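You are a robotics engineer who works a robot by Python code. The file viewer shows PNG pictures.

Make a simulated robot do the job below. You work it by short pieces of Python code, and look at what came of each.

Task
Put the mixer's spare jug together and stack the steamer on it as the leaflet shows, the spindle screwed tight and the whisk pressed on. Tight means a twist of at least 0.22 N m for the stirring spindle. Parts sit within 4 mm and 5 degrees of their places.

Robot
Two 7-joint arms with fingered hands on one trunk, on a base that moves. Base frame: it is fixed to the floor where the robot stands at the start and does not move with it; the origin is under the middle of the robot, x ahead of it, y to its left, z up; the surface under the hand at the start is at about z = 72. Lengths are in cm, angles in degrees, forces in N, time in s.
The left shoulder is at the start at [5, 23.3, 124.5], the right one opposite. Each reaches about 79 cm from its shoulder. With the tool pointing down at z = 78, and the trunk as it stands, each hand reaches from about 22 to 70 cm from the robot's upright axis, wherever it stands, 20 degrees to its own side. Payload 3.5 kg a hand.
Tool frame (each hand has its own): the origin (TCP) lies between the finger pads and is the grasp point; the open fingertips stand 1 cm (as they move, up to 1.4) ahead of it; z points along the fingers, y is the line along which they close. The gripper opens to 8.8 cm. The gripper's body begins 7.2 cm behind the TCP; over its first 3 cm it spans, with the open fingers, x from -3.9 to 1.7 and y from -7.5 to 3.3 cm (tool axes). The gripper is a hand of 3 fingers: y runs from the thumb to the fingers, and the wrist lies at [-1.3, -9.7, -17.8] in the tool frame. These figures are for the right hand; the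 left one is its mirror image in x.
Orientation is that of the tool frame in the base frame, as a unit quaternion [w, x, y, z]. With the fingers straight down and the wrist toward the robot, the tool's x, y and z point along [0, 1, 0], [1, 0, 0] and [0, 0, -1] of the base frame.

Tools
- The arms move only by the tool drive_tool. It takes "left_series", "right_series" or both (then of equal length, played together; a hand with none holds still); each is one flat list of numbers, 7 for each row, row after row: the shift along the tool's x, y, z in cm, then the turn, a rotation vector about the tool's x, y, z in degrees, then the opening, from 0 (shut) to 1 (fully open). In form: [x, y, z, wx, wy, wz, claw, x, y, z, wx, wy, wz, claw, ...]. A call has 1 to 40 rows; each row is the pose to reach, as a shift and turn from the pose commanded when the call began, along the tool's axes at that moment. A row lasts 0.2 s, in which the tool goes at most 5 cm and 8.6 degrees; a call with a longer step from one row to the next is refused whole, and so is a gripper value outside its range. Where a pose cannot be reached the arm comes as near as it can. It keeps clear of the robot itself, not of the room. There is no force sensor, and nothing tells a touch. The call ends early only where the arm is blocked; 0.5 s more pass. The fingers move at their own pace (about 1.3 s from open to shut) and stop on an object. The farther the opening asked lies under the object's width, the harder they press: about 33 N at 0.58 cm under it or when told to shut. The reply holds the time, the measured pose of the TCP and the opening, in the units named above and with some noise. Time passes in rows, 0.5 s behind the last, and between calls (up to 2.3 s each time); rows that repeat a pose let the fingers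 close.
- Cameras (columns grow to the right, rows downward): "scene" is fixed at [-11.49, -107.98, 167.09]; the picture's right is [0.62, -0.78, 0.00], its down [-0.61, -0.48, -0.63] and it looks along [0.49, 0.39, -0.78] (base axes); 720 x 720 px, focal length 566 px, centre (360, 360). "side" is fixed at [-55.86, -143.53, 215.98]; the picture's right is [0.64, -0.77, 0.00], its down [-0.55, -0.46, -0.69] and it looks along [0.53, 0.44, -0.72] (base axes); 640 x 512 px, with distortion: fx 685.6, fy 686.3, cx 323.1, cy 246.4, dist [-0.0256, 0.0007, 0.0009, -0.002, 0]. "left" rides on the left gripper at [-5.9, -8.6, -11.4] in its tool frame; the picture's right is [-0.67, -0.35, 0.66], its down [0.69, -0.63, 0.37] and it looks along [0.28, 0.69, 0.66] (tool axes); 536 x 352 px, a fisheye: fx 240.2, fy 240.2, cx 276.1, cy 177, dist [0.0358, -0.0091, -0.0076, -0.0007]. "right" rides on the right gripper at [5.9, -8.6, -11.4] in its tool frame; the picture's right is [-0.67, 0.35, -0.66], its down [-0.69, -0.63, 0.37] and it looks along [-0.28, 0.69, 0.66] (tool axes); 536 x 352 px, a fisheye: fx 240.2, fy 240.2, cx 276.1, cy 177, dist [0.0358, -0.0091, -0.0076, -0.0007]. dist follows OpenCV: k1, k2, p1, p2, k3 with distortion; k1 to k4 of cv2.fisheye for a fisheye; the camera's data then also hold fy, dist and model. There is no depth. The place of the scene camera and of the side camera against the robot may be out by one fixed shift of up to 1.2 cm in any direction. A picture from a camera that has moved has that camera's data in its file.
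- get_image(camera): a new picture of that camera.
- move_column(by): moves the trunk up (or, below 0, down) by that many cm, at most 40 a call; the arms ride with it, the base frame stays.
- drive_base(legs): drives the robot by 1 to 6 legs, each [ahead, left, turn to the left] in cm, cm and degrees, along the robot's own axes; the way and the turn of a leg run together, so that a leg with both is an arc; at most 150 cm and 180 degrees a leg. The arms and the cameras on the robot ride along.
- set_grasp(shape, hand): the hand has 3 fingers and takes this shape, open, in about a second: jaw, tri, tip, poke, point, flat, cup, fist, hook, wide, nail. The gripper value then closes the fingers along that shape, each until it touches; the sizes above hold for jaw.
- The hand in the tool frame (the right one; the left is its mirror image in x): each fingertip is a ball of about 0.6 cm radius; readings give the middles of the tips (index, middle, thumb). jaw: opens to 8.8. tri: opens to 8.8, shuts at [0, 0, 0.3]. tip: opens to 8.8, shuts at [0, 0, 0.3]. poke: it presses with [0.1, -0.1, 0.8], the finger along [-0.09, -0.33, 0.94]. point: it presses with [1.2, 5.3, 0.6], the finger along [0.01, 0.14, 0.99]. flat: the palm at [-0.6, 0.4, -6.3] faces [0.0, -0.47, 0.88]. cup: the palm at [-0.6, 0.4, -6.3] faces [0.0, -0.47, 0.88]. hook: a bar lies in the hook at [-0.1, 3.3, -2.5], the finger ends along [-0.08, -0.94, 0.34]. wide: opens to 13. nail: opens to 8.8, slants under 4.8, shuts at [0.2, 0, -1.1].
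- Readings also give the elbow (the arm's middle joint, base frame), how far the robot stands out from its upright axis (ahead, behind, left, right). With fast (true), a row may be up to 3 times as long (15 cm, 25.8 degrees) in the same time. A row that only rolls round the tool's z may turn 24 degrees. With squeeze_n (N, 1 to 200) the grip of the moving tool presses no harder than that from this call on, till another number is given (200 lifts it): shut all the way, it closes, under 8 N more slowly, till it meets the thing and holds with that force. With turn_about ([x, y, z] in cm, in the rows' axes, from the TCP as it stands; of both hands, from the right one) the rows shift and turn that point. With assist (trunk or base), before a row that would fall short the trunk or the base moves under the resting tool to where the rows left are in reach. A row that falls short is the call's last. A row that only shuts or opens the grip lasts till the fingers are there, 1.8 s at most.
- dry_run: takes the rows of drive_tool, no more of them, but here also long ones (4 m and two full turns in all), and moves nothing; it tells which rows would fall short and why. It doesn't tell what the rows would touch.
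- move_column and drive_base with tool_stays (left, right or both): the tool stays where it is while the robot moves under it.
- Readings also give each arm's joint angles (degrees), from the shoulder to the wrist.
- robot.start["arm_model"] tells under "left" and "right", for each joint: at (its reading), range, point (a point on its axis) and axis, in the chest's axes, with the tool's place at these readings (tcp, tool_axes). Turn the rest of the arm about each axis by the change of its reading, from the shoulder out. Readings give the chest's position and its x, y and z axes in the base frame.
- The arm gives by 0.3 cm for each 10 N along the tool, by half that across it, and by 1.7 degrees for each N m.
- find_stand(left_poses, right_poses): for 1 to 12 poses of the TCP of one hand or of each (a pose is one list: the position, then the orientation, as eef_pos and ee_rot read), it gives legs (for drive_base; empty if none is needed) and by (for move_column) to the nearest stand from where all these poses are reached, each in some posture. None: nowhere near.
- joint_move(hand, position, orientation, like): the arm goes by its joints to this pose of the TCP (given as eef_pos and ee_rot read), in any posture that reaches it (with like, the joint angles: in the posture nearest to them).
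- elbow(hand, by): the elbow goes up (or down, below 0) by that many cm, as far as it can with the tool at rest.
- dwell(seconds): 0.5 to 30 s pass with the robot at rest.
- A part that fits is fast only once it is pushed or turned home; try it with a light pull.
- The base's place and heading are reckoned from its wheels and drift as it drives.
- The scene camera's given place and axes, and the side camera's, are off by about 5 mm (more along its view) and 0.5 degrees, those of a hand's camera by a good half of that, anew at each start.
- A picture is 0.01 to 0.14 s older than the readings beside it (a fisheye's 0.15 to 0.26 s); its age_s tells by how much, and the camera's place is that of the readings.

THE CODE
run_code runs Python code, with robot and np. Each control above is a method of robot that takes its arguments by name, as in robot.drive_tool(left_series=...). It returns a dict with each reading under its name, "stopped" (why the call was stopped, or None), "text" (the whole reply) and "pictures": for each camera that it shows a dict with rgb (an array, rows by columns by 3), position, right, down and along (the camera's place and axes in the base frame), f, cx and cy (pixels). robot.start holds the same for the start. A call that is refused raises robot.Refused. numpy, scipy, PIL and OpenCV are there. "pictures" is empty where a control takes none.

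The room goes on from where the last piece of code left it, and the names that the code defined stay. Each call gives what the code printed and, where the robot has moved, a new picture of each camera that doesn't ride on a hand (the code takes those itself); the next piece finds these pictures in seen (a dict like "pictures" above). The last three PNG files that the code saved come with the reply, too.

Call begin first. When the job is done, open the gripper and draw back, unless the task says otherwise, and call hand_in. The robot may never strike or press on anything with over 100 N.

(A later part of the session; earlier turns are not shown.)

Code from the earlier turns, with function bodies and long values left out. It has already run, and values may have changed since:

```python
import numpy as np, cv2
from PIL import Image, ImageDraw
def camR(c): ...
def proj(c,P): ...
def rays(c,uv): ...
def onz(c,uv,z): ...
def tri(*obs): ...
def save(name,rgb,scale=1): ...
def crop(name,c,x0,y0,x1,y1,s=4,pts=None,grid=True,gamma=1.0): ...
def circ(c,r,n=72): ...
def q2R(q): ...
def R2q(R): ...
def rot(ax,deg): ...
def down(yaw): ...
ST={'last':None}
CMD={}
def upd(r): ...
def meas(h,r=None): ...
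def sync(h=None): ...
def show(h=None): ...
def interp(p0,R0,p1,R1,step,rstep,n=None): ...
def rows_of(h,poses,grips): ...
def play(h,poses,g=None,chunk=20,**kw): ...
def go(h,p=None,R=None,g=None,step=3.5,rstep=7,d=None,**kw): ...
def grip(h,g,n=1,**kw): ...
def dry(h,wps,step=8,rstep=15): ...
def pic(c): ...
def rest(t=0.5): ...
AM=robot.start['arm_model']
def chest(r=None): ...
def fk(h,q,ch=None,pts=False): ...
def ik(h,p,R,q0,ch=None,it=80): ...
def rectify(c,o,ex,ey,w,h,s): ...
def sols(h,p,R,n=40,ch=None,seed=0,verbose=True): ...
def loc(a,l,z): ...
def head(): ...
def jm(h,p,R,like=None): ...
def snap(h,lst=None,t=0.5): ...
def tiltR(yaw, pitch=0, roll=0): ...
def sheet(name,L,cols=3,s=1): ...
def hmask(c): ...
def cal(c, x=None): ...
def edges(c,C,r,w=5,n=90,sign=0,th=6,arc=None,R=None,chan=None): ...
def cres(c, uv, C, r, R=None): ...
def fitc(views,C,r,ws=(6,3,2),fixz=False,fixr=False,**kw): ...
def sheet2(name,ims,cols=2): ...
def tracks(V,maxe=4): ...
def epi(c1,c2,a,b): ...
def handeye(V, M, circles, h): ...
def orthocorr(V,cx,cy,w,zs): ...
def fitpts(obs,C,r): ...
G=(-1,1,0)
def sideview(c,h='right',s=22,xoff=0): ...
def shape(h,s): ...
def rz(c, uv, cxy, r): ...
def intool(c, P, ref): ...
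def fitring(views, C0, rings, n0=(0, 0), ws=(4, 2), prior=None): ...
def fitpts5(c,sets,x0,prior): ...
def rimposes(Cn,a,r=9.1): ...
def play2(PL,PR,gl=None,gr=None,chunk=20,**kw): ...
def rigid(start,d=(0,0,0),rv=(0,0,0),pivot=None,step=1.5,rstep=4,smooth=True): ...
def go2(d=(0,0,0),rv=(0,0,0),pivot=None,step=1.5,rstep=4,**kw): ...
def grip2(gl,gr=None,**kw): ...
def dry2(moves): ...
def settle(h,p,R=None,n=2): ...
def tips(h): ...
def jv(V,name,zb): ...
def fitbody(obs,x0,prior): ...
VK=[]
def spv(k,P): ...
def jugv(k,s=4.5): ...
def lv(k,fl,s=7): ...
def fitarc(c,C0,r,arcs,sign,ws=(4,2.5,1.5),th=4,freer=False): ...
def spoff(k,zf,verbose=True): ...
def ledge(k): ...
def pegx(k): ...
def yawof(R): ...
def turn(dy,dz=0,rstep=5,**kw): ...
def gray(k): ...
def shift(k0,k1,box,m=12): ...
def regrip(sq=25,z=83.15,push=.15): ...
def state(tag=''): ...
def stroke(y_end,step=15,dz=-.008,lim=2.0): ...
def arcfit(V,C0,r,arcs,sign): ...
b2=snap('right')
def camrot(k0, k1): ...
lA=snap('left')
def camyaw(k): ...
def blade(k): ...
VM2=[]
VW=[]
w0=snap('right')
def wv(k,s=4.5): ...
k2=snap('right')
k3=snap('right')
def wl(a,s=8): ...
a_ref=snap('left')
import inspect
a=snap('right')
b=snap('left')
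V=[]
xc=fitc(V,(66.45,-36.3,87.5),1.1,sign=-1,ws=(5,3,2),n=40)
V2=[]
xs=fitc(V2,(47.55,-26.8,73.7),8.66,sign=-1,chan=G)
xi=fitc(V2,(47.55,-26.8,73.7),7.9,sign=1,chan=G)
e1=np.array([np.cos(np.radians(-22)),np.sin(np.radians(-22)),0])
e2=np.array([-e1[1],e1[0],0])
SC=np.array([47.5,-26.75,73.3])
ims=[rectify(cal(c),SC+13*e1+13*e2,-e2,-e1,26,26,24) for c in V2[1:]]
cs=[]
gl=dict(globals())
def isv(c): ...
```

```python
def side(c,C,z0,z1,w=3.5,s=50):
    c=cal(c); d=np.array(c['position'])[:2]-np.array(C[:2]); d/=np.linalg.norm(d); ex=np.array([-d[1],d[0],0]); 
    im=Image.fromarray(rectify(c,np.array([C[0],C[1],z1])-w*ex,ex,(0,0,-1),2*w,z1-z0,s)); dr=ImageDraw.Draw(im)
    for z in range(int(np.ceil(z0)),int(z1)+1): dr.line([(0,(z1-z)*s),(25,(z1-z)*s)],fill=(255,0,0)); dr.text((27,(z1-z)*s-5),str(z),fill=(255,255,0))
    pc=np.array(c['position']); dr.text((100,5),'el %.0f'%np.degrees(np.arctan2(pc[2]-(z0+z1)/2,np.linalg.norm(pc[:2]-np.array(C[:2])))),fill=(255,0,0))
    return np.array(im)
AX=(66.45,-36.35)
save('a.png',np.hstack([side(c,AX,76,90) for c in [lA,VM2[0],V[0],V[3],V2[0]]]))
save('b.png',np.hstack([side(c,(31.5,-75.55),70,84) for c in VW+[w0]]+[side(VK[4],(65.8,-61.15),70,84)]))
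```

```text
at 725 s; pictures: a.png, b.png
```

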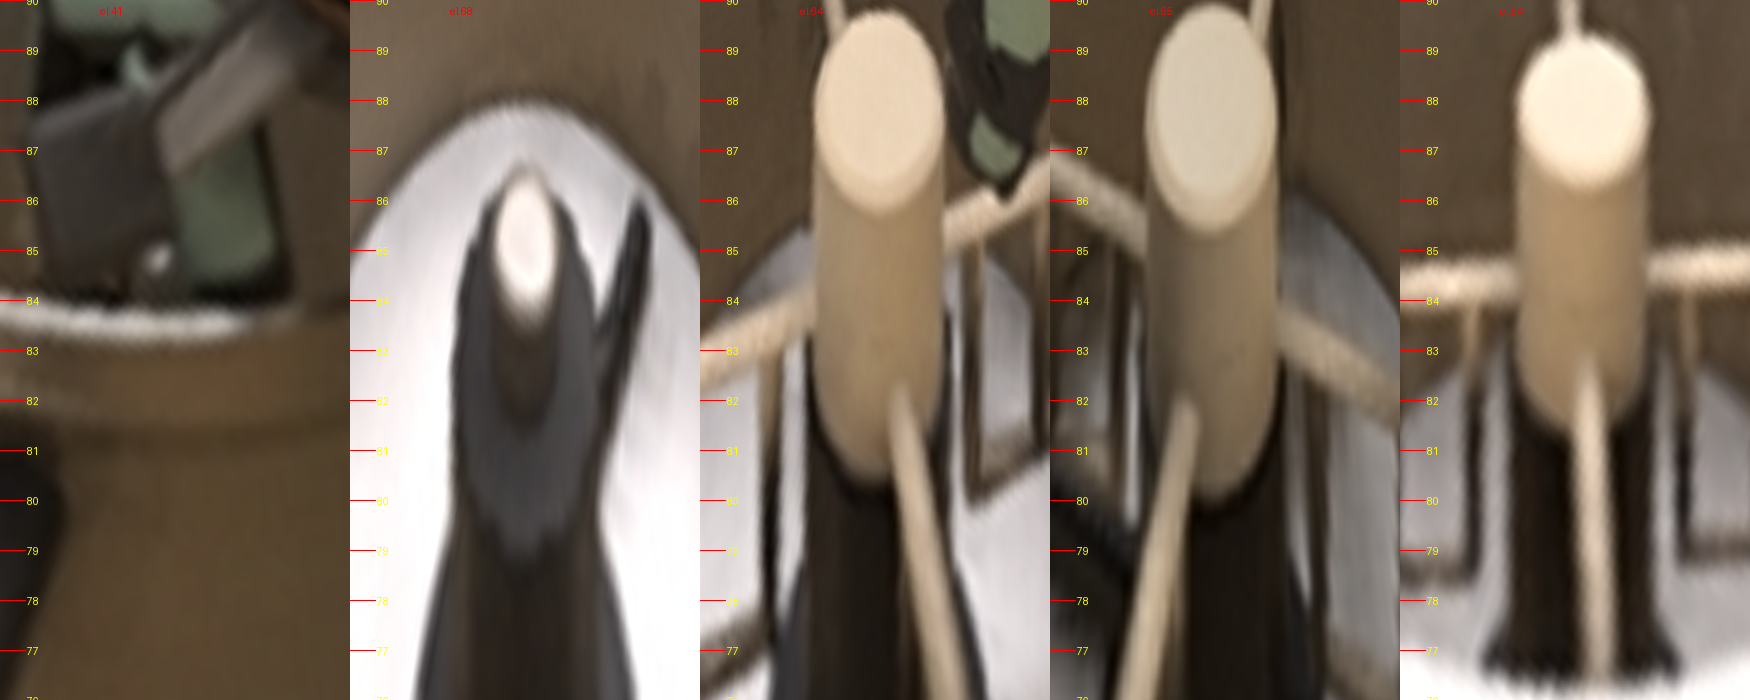

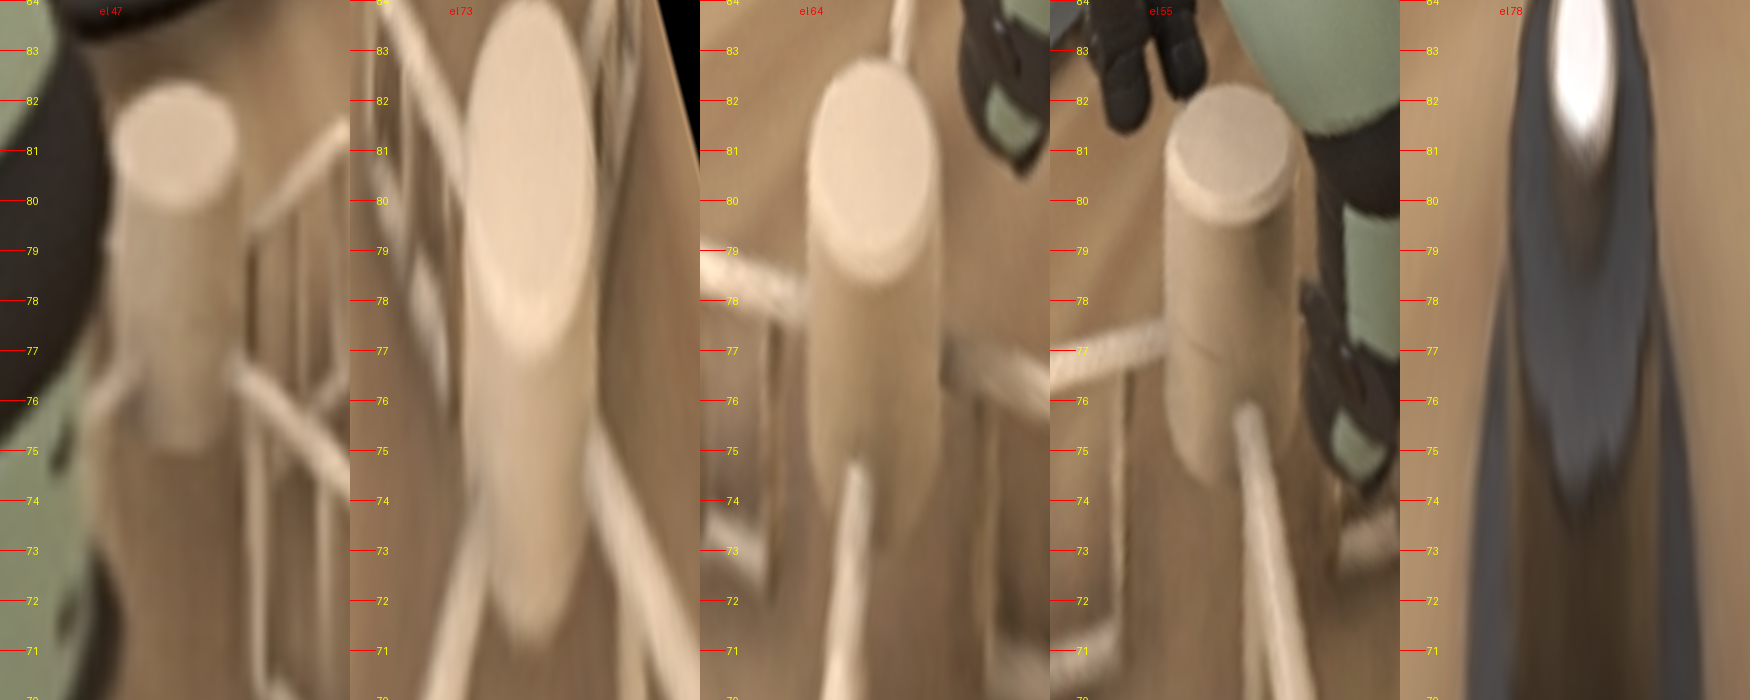

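```python
def gam(im,g=.5): return (255*(im/255.)**g).astype(np.uint8)
save('a.png',gam(np.hstack([side(c,AX,77,89,w=2.6,s=64) for c in [b2,VM2[2],k2,a,V[0]]])))
save('b.png',gam(np.hstack([side(c,AX,77,89,w=2.6,s=64) for c in [a_ref,b,V[3],V2[0],k3]])))
```

```text
at 725 s; pictures: a.png, b.png
```

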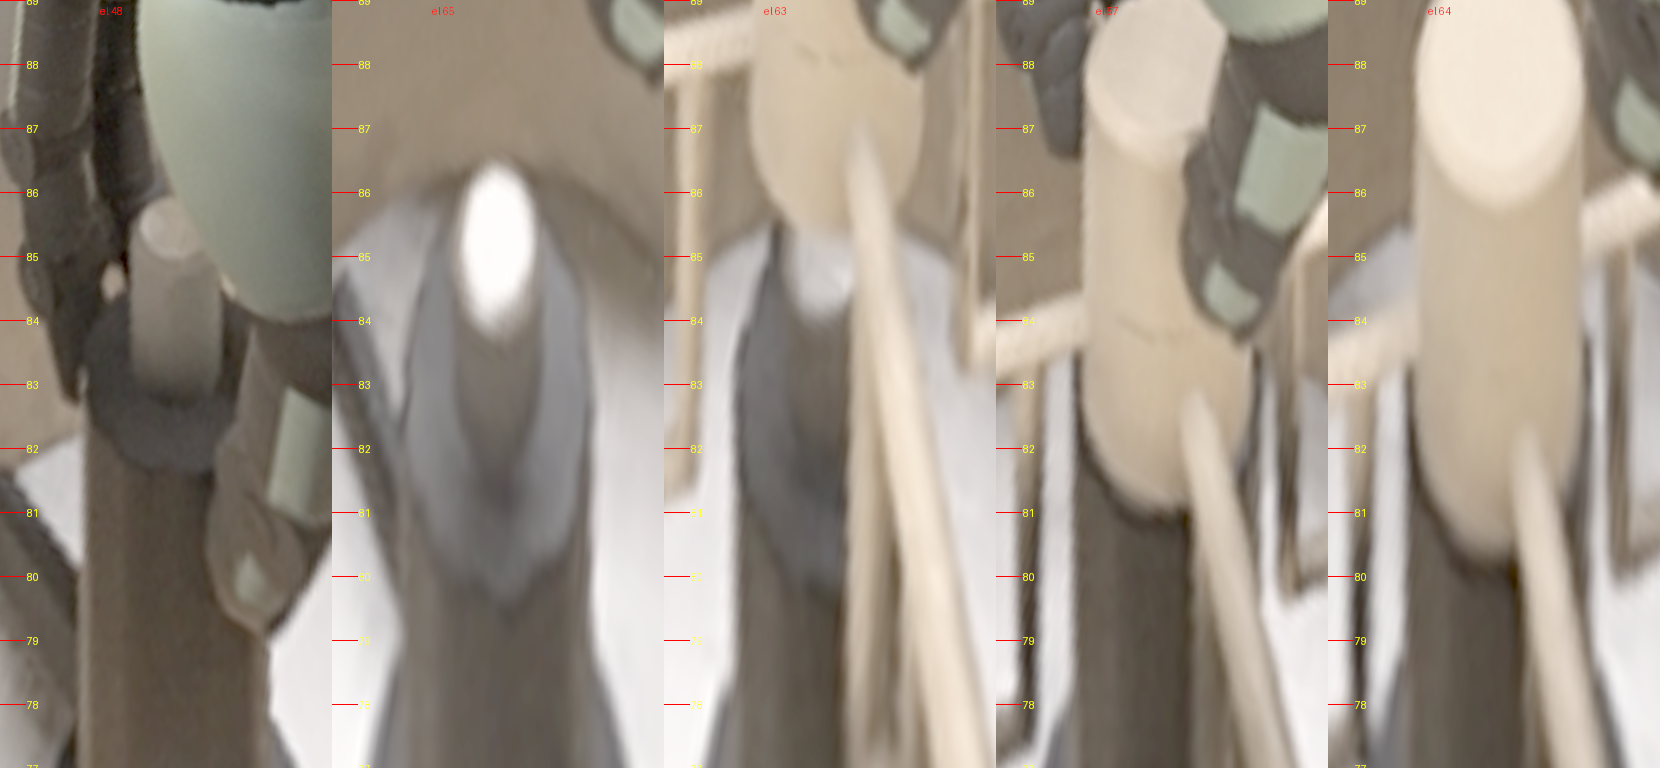

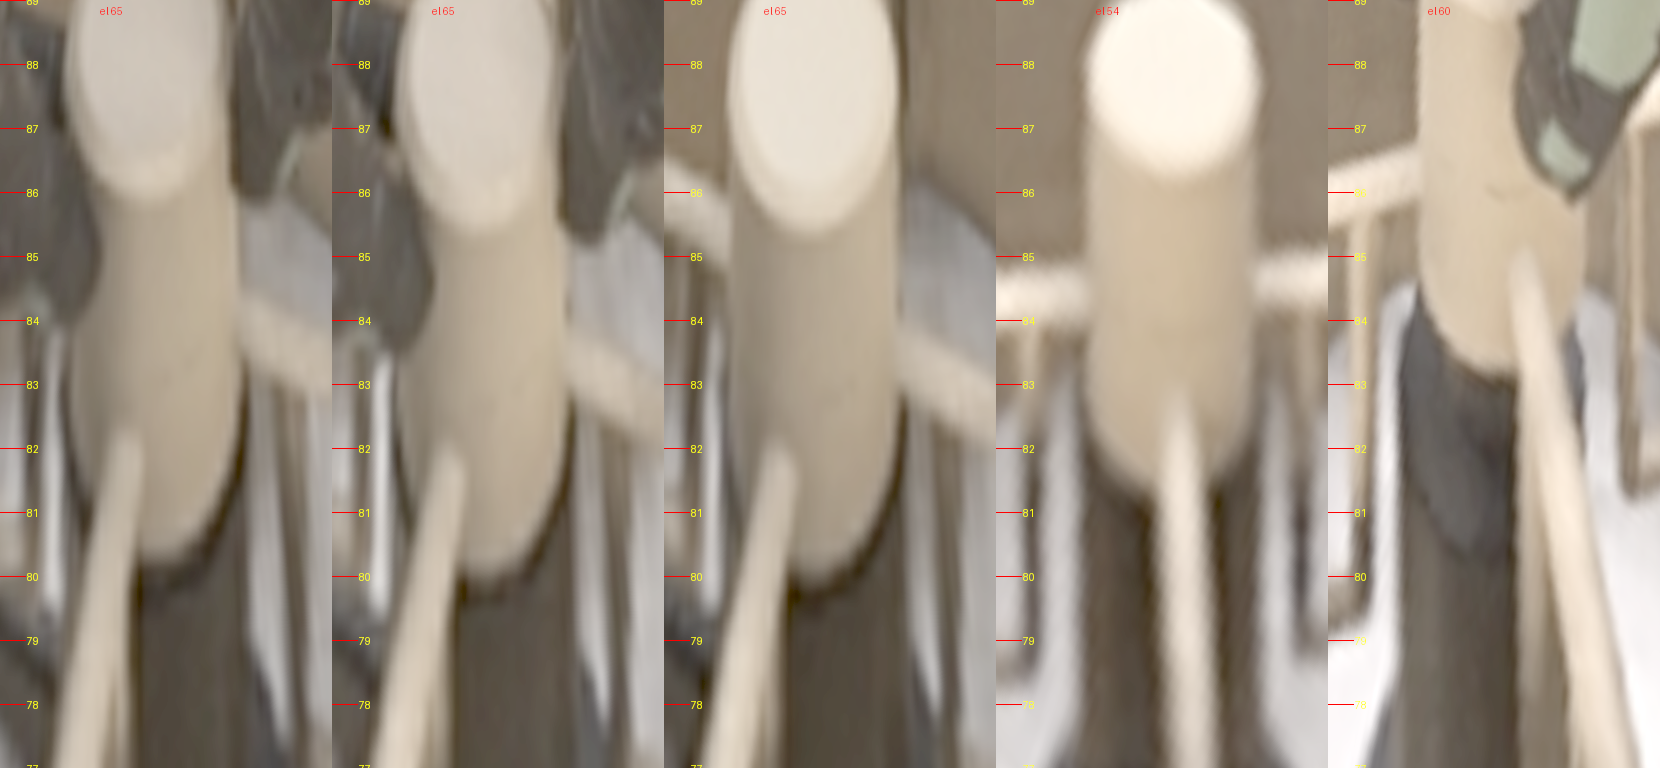

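```python
FC=np.array([66.38,-36.33])
Pg=SC-8.28*e2; Pg[2]=73.35
Pj=np.r_[FC,92]-8.28*e2
print(Pg,Pj,ST['last']['right_fingertips'],ST['last']['left_fingertips'],ST['last']['chest position'])
dry('right',[((50,-30,96),down(-22)),(Pg+[0,0,20],down(68)),(Pg,down(68)),(Pg+[0,0,23],down(68)),(Pj+[0,0,4],down(68)),(Pj,down(68))])
```

```text
[ 44.4  -34.43  73.35] [ 63.28 -44.01  92.  ] [[0.78, 3.02, 0.3], [-0.64, 3.01, 0.32], [0.02, -3.14, 0.19]] [[-0.76, 1.96, 0.34], [0.83, 1.93, 0.26], [0.0, -1.97, 0.35]] [20.28, -6.38, 112.46]
18 rows: right hand would fall short: row 3, 4, 5, 6 (row 3: joint 4, 6 at its end (1 is at the shoulder); short by 0.7 cm and 7.0 degrees; another posture of the arm reaches the last pose; with assist the robot looks for a place from which the rows are in reach)
right fingertips at the last pose, as now bent (base frame): [[63.5, -41.0, 91.6], [64.9, -41.6, 91.6], [61.9, -46.9, 91.7]]
at 725 s; pictures: scene, side
```

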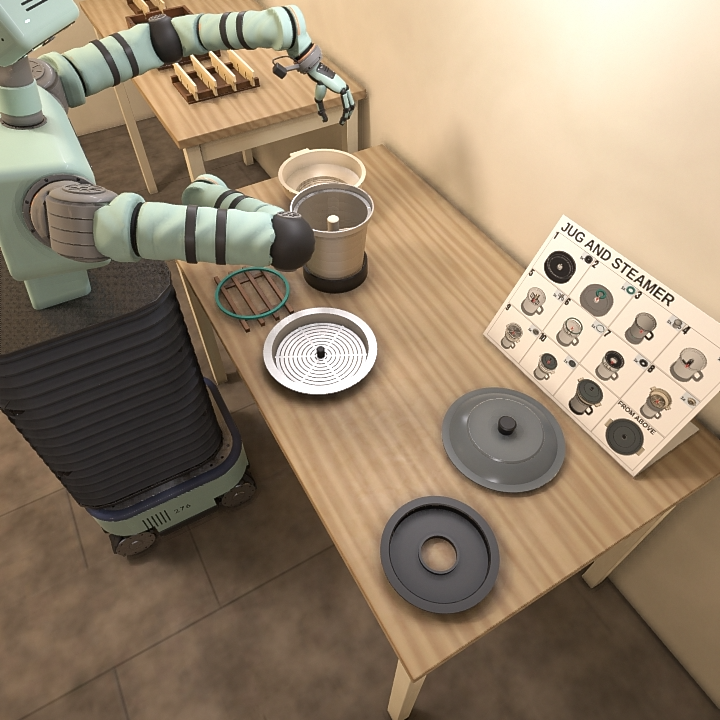

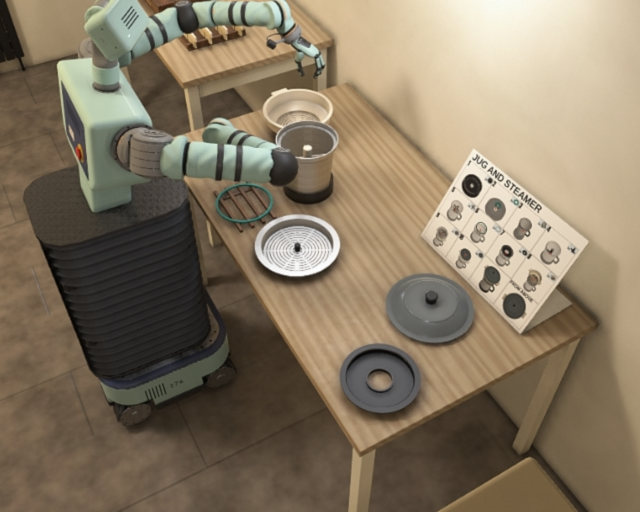

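```python
dry('right',[((50,-31,84),down(20)),(Pg+[0,0,9],down(68)),(Pg,down(68)),(Pg+[0,0,10],down(68)),(Pg+[0,0,23],down(68)),(Pj+[0,0,4],down(68)),(Pj,down(68))])
print(AM['right']['range'])
```

```text
17 rows: every row is in reach
right fingertips at the last pose, as now bent (base frame): [[63.5, -41.0, 91.6], [64.9, -41.6, 91.6], [61.9, -46.9, 91.7]]
[[-66.0, 170.0], [-23.0, 147.0], [-147.0, 147.0], [2.0, 144.0], [-164.0, 164.0], [-164.0, 164.0], [-172.0, 172.0]]
at 725 s; pictures: scene, side
```

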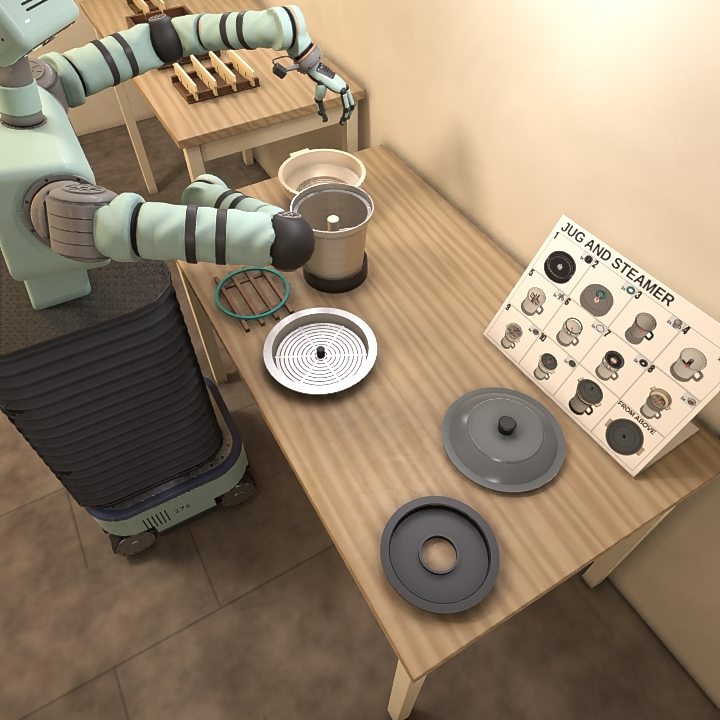

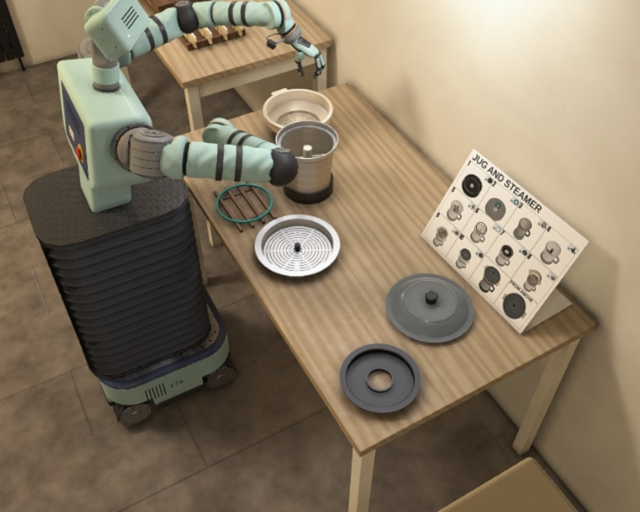

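```python
go('right',(49,-31,84),down(20)); go('right',Pg+[0,0,9],down(68),g=.3); V3=[]; snap('right',V3)
go('right',Pg+[0,0,2.5]); settle('right',Pg+[0,0,2.5],down(68)); snap('right',V3); show('right'); print(tips('right'),ST['last']['right_fingertips'])
xs=fitc(V2+V3,(47.5,-26.75,73.9),8.66,sign=-1,chan=G); xi=fitc(V2+V3,(47.5,-26.75,73.7),7.9,sign=1,chan=G)
t=tips('right'); t2=t.copy(); t2[:,2]=73.3
ims=[np.array(crop(None,cal(c),0,0,536,352,1.6,pts=[circ(xs[:3],xs[3]),circ(xi[:3],xi[3]),t,t2],grid=False)) for c in V3]
save('a.png',np.vstack(ims))
```

```text
right p [ 44.53 -34.28  75.8 ] err [-0.01 -0.03 -0.17] rerr [ 0.11 -0.02 -0.04] gap 2.64 q [87.3, 67.9, -117.6, 118.9, 111.8, -14.9, -46.8] elb [28.02, -58.09, 114.39]
[[ 44.55 -32.31  75.45]
 [ 46.02 -32.81  75.44]
 [ 43.78 -36.13  75.59]] [[0.72, 1.83, 0.36], [-0.83, 1.92, 0.37], [0.0, -2.0, 0.2]]
circle [ 47.54 -26.8   73.96   8.63] n [60, 60, 55, 54, 42] med 0.32
circle [ 47.58 -26.72  73.77   7.91] n [66, 64, 57, 55, 52] med 0.4
at 732 s; pictures: scene, side, a.png
```

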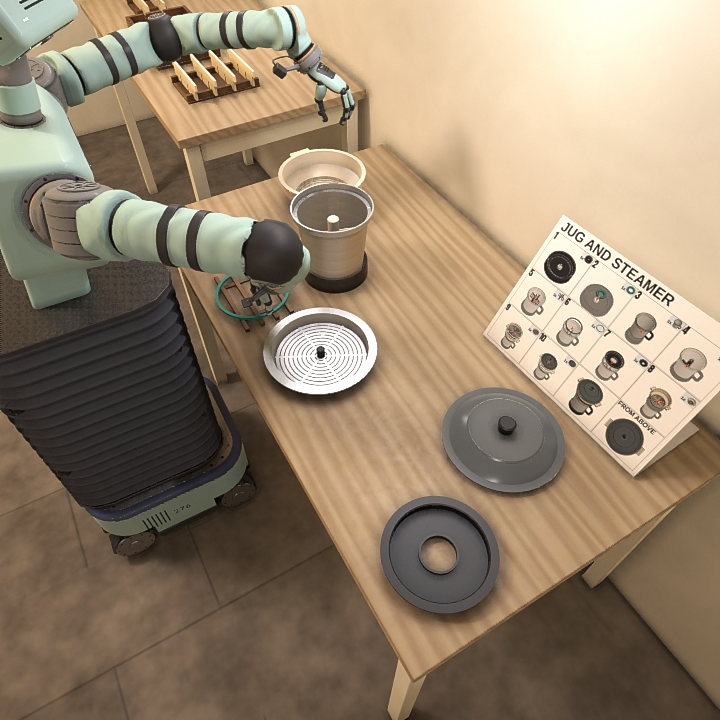

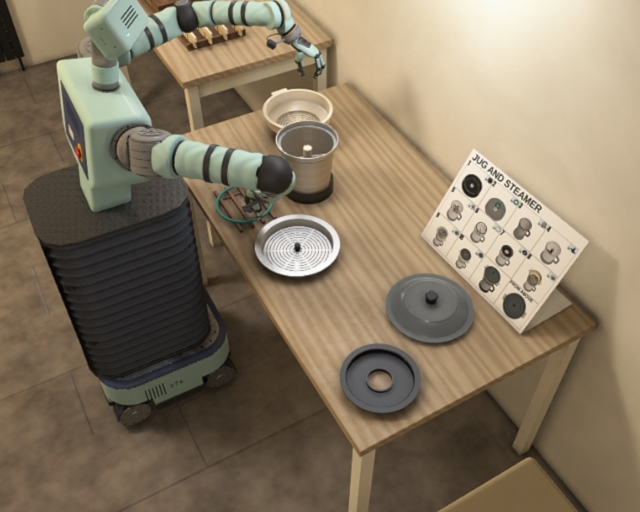

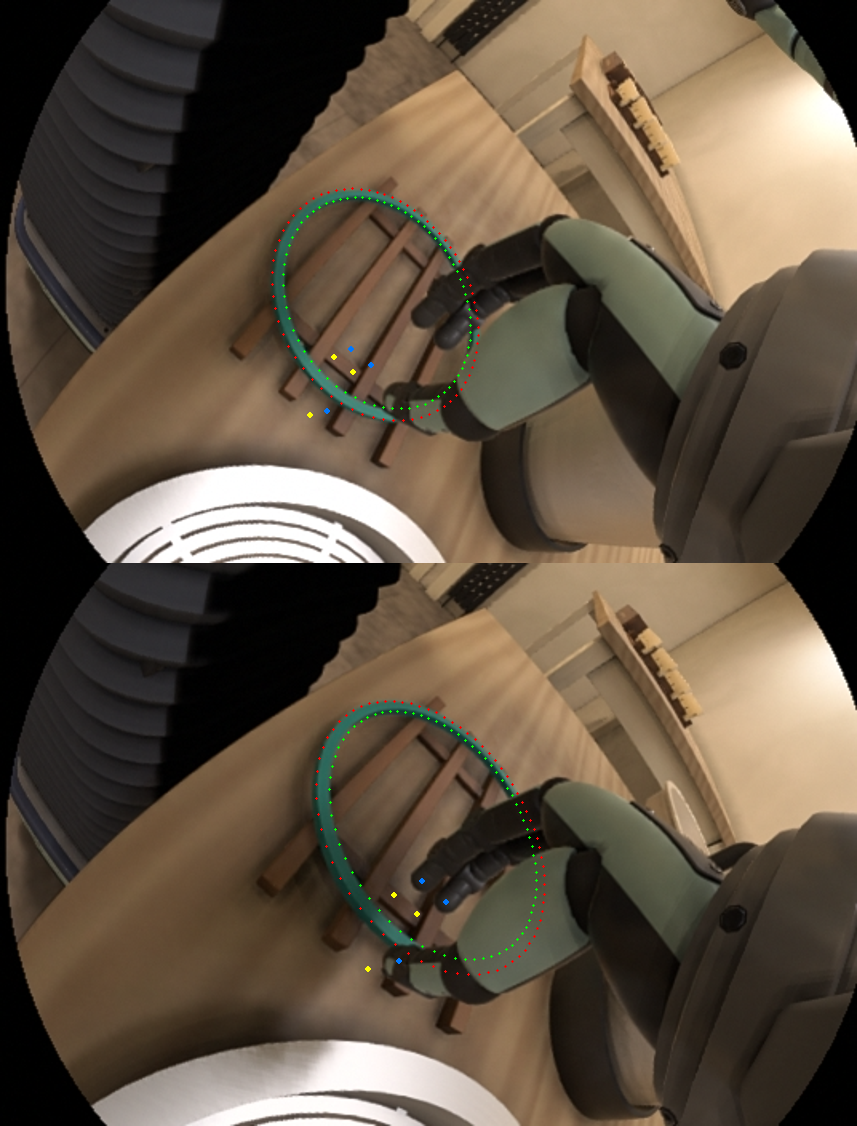

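```python
go('right',d=-0.1*e1+np.array([0,0,-1.0]),g=.26,step=1); go('right',d=(0,0,-0.9),step=.5); rest(); show('right'); print(tips('right'))
s0=snap('right')
grip('right',0,squeeze_n=16); rest(); show('right'); print(tips('right')); s1=snap('right')
go('right',d=(0,0,2),step=.7); s2=snap('right'); show('right'); print(tips('right'))
save('a.png',np.vstack([np.array(crop(None,cal(c),130,40,400,310,2.2,grid=False)) for c in [s0,s1,s2]]).transpose(0,1,2))
save('a.png',np.hstack([np.array(crop(None,cal(c),130,40,400,310,2.2,grid=False)) for c in [s0,s1,s2]]))
```

```text
right p [ 44.41 -34.38  74.04] err [-0.04 -0.17 -0.03] rerr [ 0.04  0.23 -0.29] gap 2.26 q [83.9, 66.1, -116.7, 116.4, 110.9, -13.7, -48.3] elb [28.16, -58.14, 113.18]
[[ 44.45 -32.61  73.74]
 [ 45.77 -33.13  73.75]
 [ 43.67 -36.08  73.83]]
right p [ 44.37 -34.37  74.01] err [-0.08 -0.16 -0.06] rerr [ 0.02  0.11 -0.06] gap 0.52 q [83.9, 66.1, -116.8, 116.4, 110.8, -13.7, -48.3] elb [28.16, -58.14, 113.18]
[[ 43.86 -33.45  73.72]
 [ 45.21 -34.07  73.77]
 [ 44.04 -35.2   73.75]]
right p [ 44.3  -34.31  75.96] err [-0.15 -0.1  -0.11] rerr [ 0.02  0.11 -0.04] gap 0.52 q [87.1, 68.3, -117.4, 119.4, 110.4, -15.0, -45.6] elb [27.9, -58.41, 114.52]
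[[ 43.79 -33.39  75.67]
 [ 45.16 -33.98  75.63]
 [ 43.97 -35.06  75.86]]
at 739 s; pictures: scene, side, a.png
```

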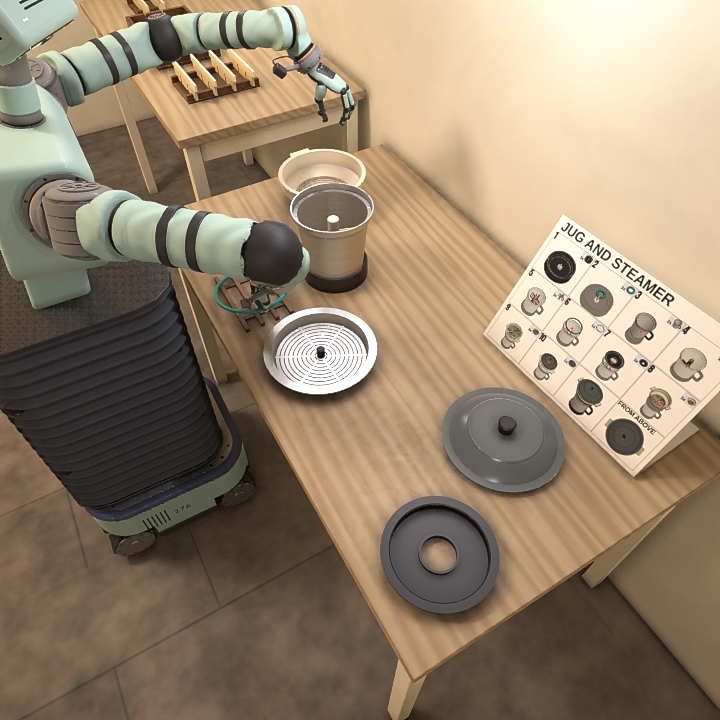

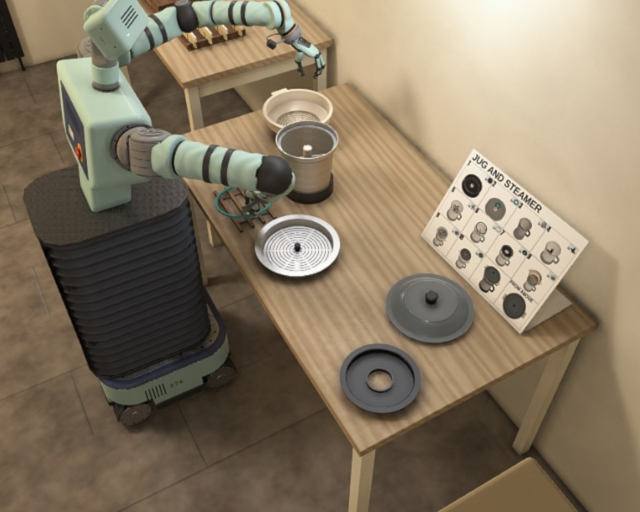

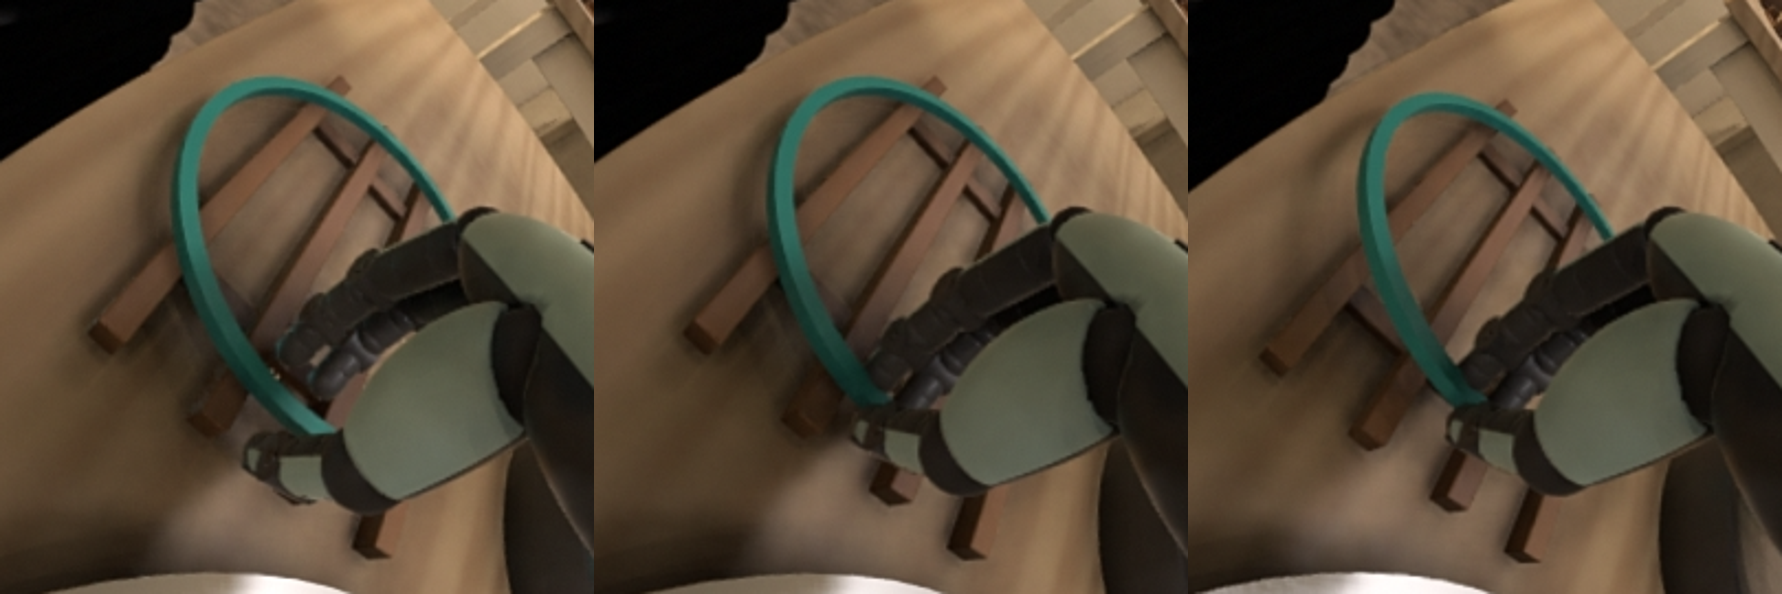

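```python
go('right',d=(0,0,-2.0),step=.5); grip('right',.26); go('right',d=(0,0,-0.12)); rest(); show('right')
Pl=SC+8.28*e2; Pl[2]=73.9
dry('left',[((70,-15,102),down(-90)),(Pl+[0,0,22],down(-112)),(Pl+[0,0,9],down(-112)),(Pl,down(-112))])
```

```text
right p [ 44.18 -34.15  74.2 ] err [-0.27  0.06  0.25] rerr [ 0.38  0.16 -0.17] gap 2.41 q [85.1, 66.3, -117.6, 117.1, 112.5, -13.2, -49.6] elb [28.4, -58.02, 113.07]
9 rows: every row is in reach
left fingertips at the last pose, as now bent (base frame): [[49.3, -20.7, 73.5], [50.7, -21.3, 73.5], [51.4, -17.4, 73.5]]
at 742 s; pictures: scene, side
```

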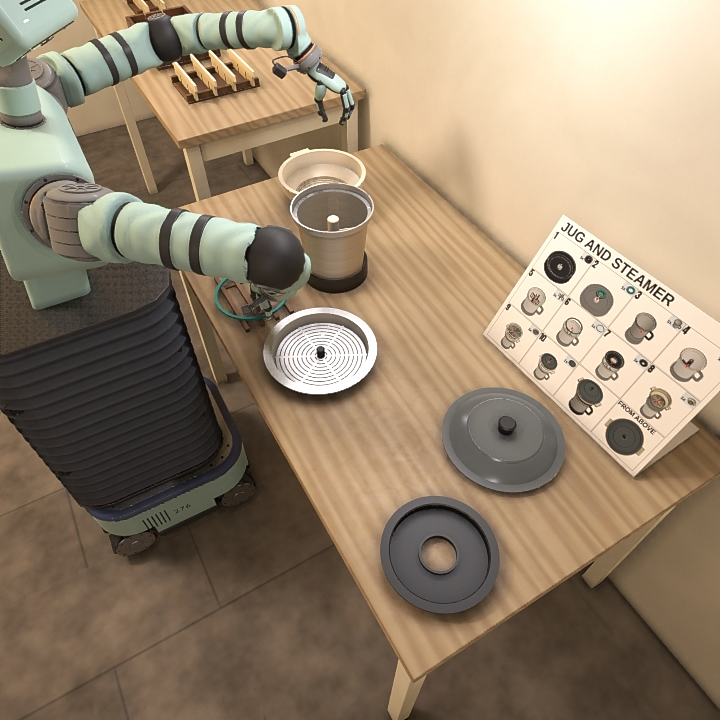

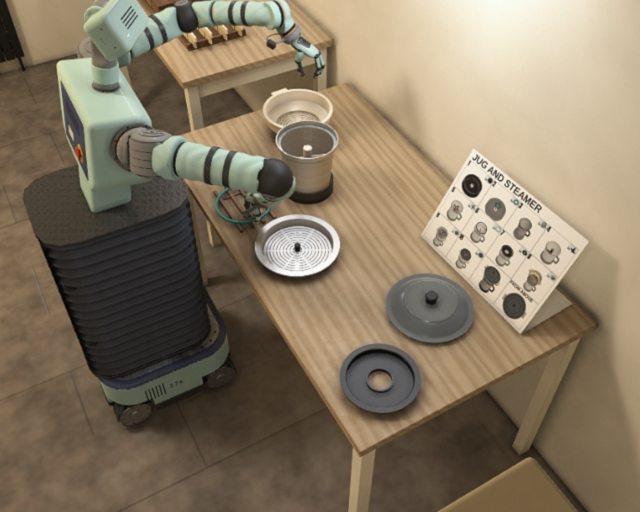

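```python
go('right',d=(0,0,2.0),step=1)
go('left',(70,-15,102),down(-90)); go('left',Pl+[0,0,22],down(-112)); go('left',Pl+[0,0,9]); V4=[]; snap('left',V4)
go('left',Pl+[0,0,2.0],g=.26); settle('left',Pl+[0,0,2],down(-112)); snap('left',V4); snap('right',V4); show()
xs=fitc(V4,(47.5,-26.75,73.9),8.63,sign=-1,chan=G,fixr=True); xi=fitc(V4,(47.5,-26.75,73.7),7.9,sign=1,chan=G,fixr=True)
ims=[]
for c in V4[1:]:
    t=tips(c['h']); t2=t.copy(); t2[:,2]=73.3
    ims.append(np.array(crop(None,cal(c),0,0,536,352,1.6,pts=[circ(xs[:3],xs[3]),circ(xi[:3],xi[3]),t,t2],grid=False)))
save('a.png',np.vstack(ims))
save('b.png',np.hstack([rectify(cal(c),SC+13*e1+13*e2,-e2,-e1,26,26,22) for c in V4]))
for h in ['left','right']: print(h,np.c_[(tips(h)-SC)@e1,(tips(h)-SC)@e2,tips(h)[:,2]])
```

```text
left p [ 50.69 -19.12  75.9 ] err [ 0.07 -0.31 -0.06] rerr [-0.11  0.02  0.03] gap 2.34 q [55.4, 41.2, -70.3, 114.1, 76.8, -58.2, 5.7] elb [59.61, 17.99, 96.96]
right p [ 44.28 -34.31  75.87] err [-0.17 -0.1  -0.08] rerr [ 0.11 -0.02 -0.17] gap 2.32 q [88.3, 68.1, -118.7, 119.5, 111.8, -14.3, -46.9] elb [28.0, -58.26, 114.29]
circle [ 47.29 -26.97  73.79   8.63] n [49, 47, 40] med 0.47
circle [ 47.23 -27.06  73.39   7.9 ] n [51, 52, 40] med 0.45
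left [[-0.56  6.37 75.66]
 [ 0.99  6.58 75.69]
 [ 0.08 10.1  75.64]]
right [[ -0.87  -6.38  75.4 ]
 [  0.53  -6.49  75.51]
 [ -0.19 -10.02  75.63]]
at 752 s; pictures: scene, side, a.png, b.png
```

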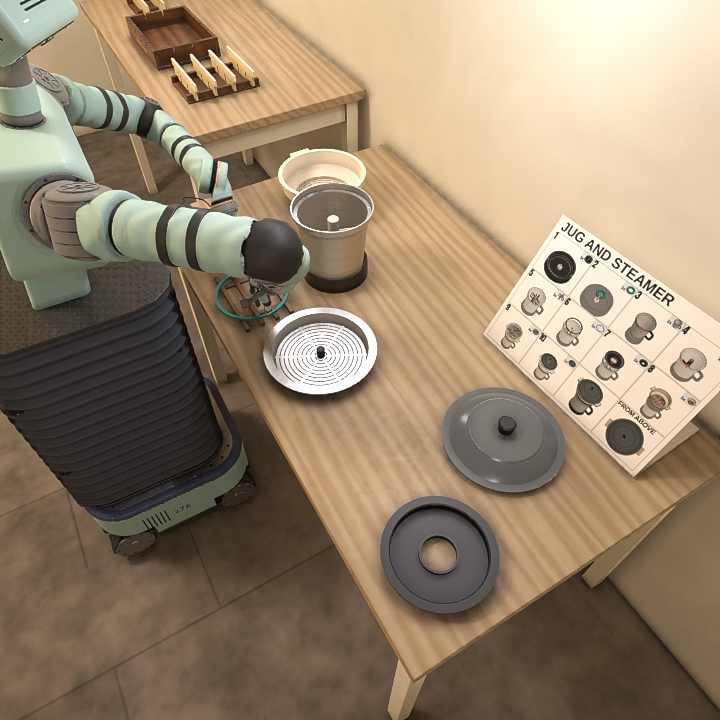

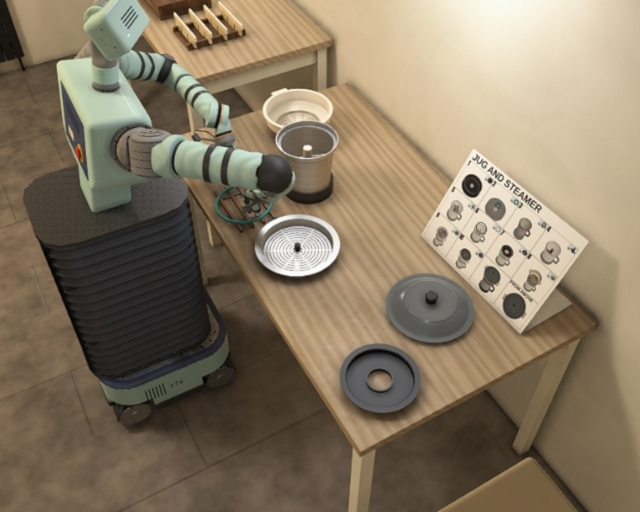

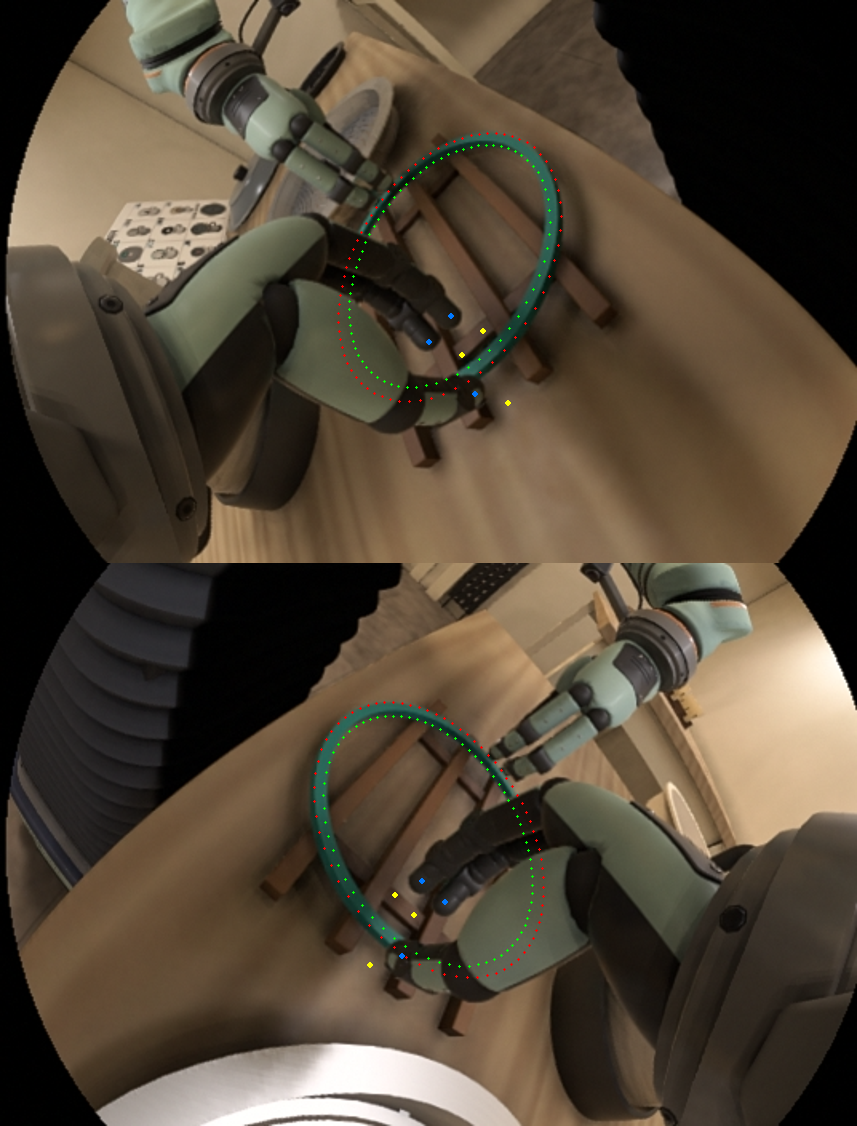

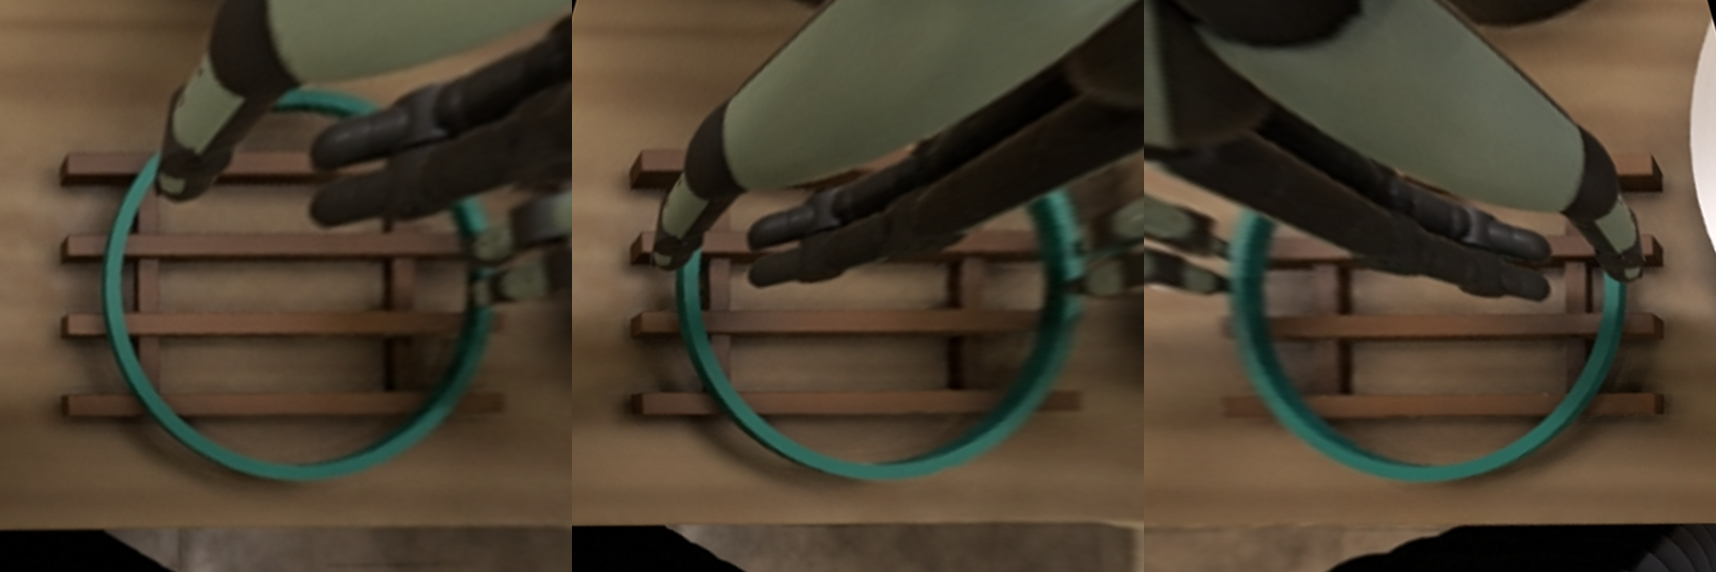

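```python
go('left',d=-0.22*e1-0.25*e2); go('right',d=0.1*e1-0.15*e2)
go2(d=(0,0,-1.9),step=.6); rest(); show()
for h in ['left','right']: print(h,np.c_[(tips(h)-SC)@e1,(tips(h)-SC)@e2,tips(h)[:,2]])
mid=(CMD['left'][0]+CMD['right'][0])/2
dry2([((0,0,22),(0,0,0)),((FC[0]-mid[0],FC[1]-mid[1],0),(0,0,0)),((0,0,-4),(0,0,0))])
```

```text
left p [ 50.38 -19.19  74.01] err [ 0.06 -0.23 -0.05] rerr [-0.11  0.02  0.03] gap 2.34 q [53.6, 39.9, -71.2, 111.7, 74.8, -56.5, 3.7] elb [59.16, 17.78, 95.84]
right p [ 44.3  -34.45  73.88] err [-0.19 -0.06 -0.17] rerr [ 0.16  0.2  -0.17] gap 2.45 q [84.3, 66.5, -116.9, 116.6, 111.7, -13.8, -49.1] elb [28.0, -58.15, 113.07]
left [[-0.82  6.19 73.77]
 [ 0.73  6.4  73.8 ]
 [-0.18  9.92 73.75]]
right [[ -0.77  -6.58  73.5 ]
 [  0.6   -6.61  73.51]
 [ -0.12 -10.15  73.64]]
11 every row is in reach
left fingertips at the last pose, as now bent (base frame): [[68.0, -30.2, 91.7], [69.5, -30.7, 91.7], [70.0, -27.1, 91.8]]
right fingertips at the last pose, as now bent (base frame): [[63.3, -42.3, 91.6], [64.6, -42.8, 91.6], [62.6, -45.8, 91.7]]
at 755 s; pictures: scene, side
```

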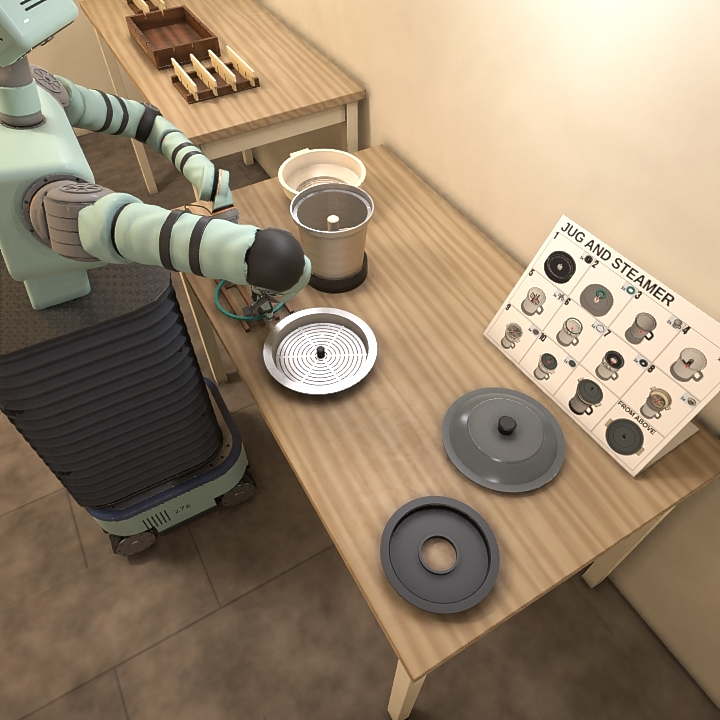

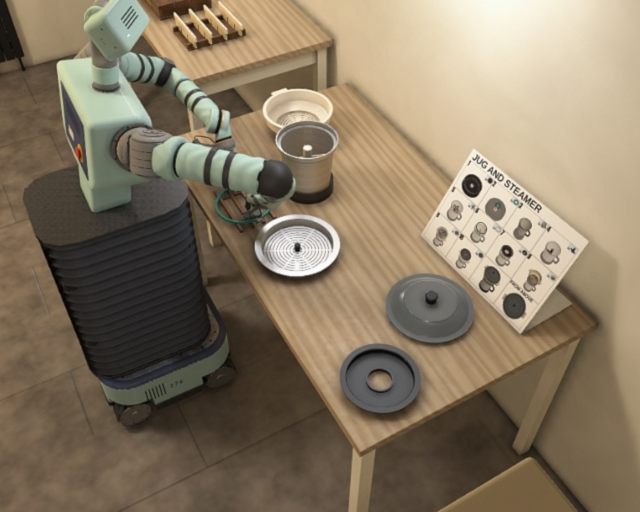

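```python
go('left',d=(0,0,-0.1)); grip2(0,squeeze_n=14); rest(); show()
go2(d=(0,0,3),step=.7); W=[]; snap('left',W); snap('right',W); show()
for h in ['left','right']: print(h,np.c_[(tips(h)-SC)@e1,(tips(h)-SC)@e2,tips(h)[:,2]])
xs=fitc(W,(47.3,-26.95,76.8),8.63,sign=-1,chan=G,fixr=True)
save('a.png',np.vstack([np.array(crop(None,cal(c),0,0,536,352,1.6,pts=[circ(xs[:3],xs[3])],grid=False)) for c in W]))
```

```text
left p [ 50.44 -19.24  73.89] err [ 0.12 -0.28 -0.07] rerr [-0.25 -0.07  0.14] gap 0.17 q [53.4, 39.9, -71.2, 111.7, 74.5, -56.4, 3.8] elb [59.05, 17.96, 95.82]
right p [ 44.33 -34.5   73.87] err [-0.16 -0.11 -0.18] rerr [ 0.25  0.07 -0.17] gap 0.01 q [84.3, 66.6, -116.8, 116.6, 111.8, -13.8, -49.2] elb [28.0, -58.15, 113.07]
left p [ 50.41 -19.16  76.81] err [ 0.09 -0.2  -0.15] rerr [-0.11  0.02  0.03] gap 0.24 q [56.3, 41.5, -70.2, 115.5, 77.1, -59.1, 7.6] elb [60.07, 17.63, 97.45]
right p [ 44.34 -34.4   76.86] err [-0.15 -0.01 -0.19] rerr [ 0.13  0.09 -0.04] gap 0.01 q [88.4, 69.7, -117.0, 120.6, 112.1, -16.4, -45.9] elb [27.27, -58.7, 115.22]
left [[-0.77  7.54 76.46]
 [ 0.63  7.53 76.52]
 [-0.12  8.9  76.62]]
right [[-0.8  -7.63 76.43]
 [ 0.6  -7.67 76.57]
 [-0.11 -9.05 76.53]]
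circle [ 47.14 -26.94  76.64   8.63] n [37, 44] med 0.42
at 760 s; pictures: scene, side, a.png
```

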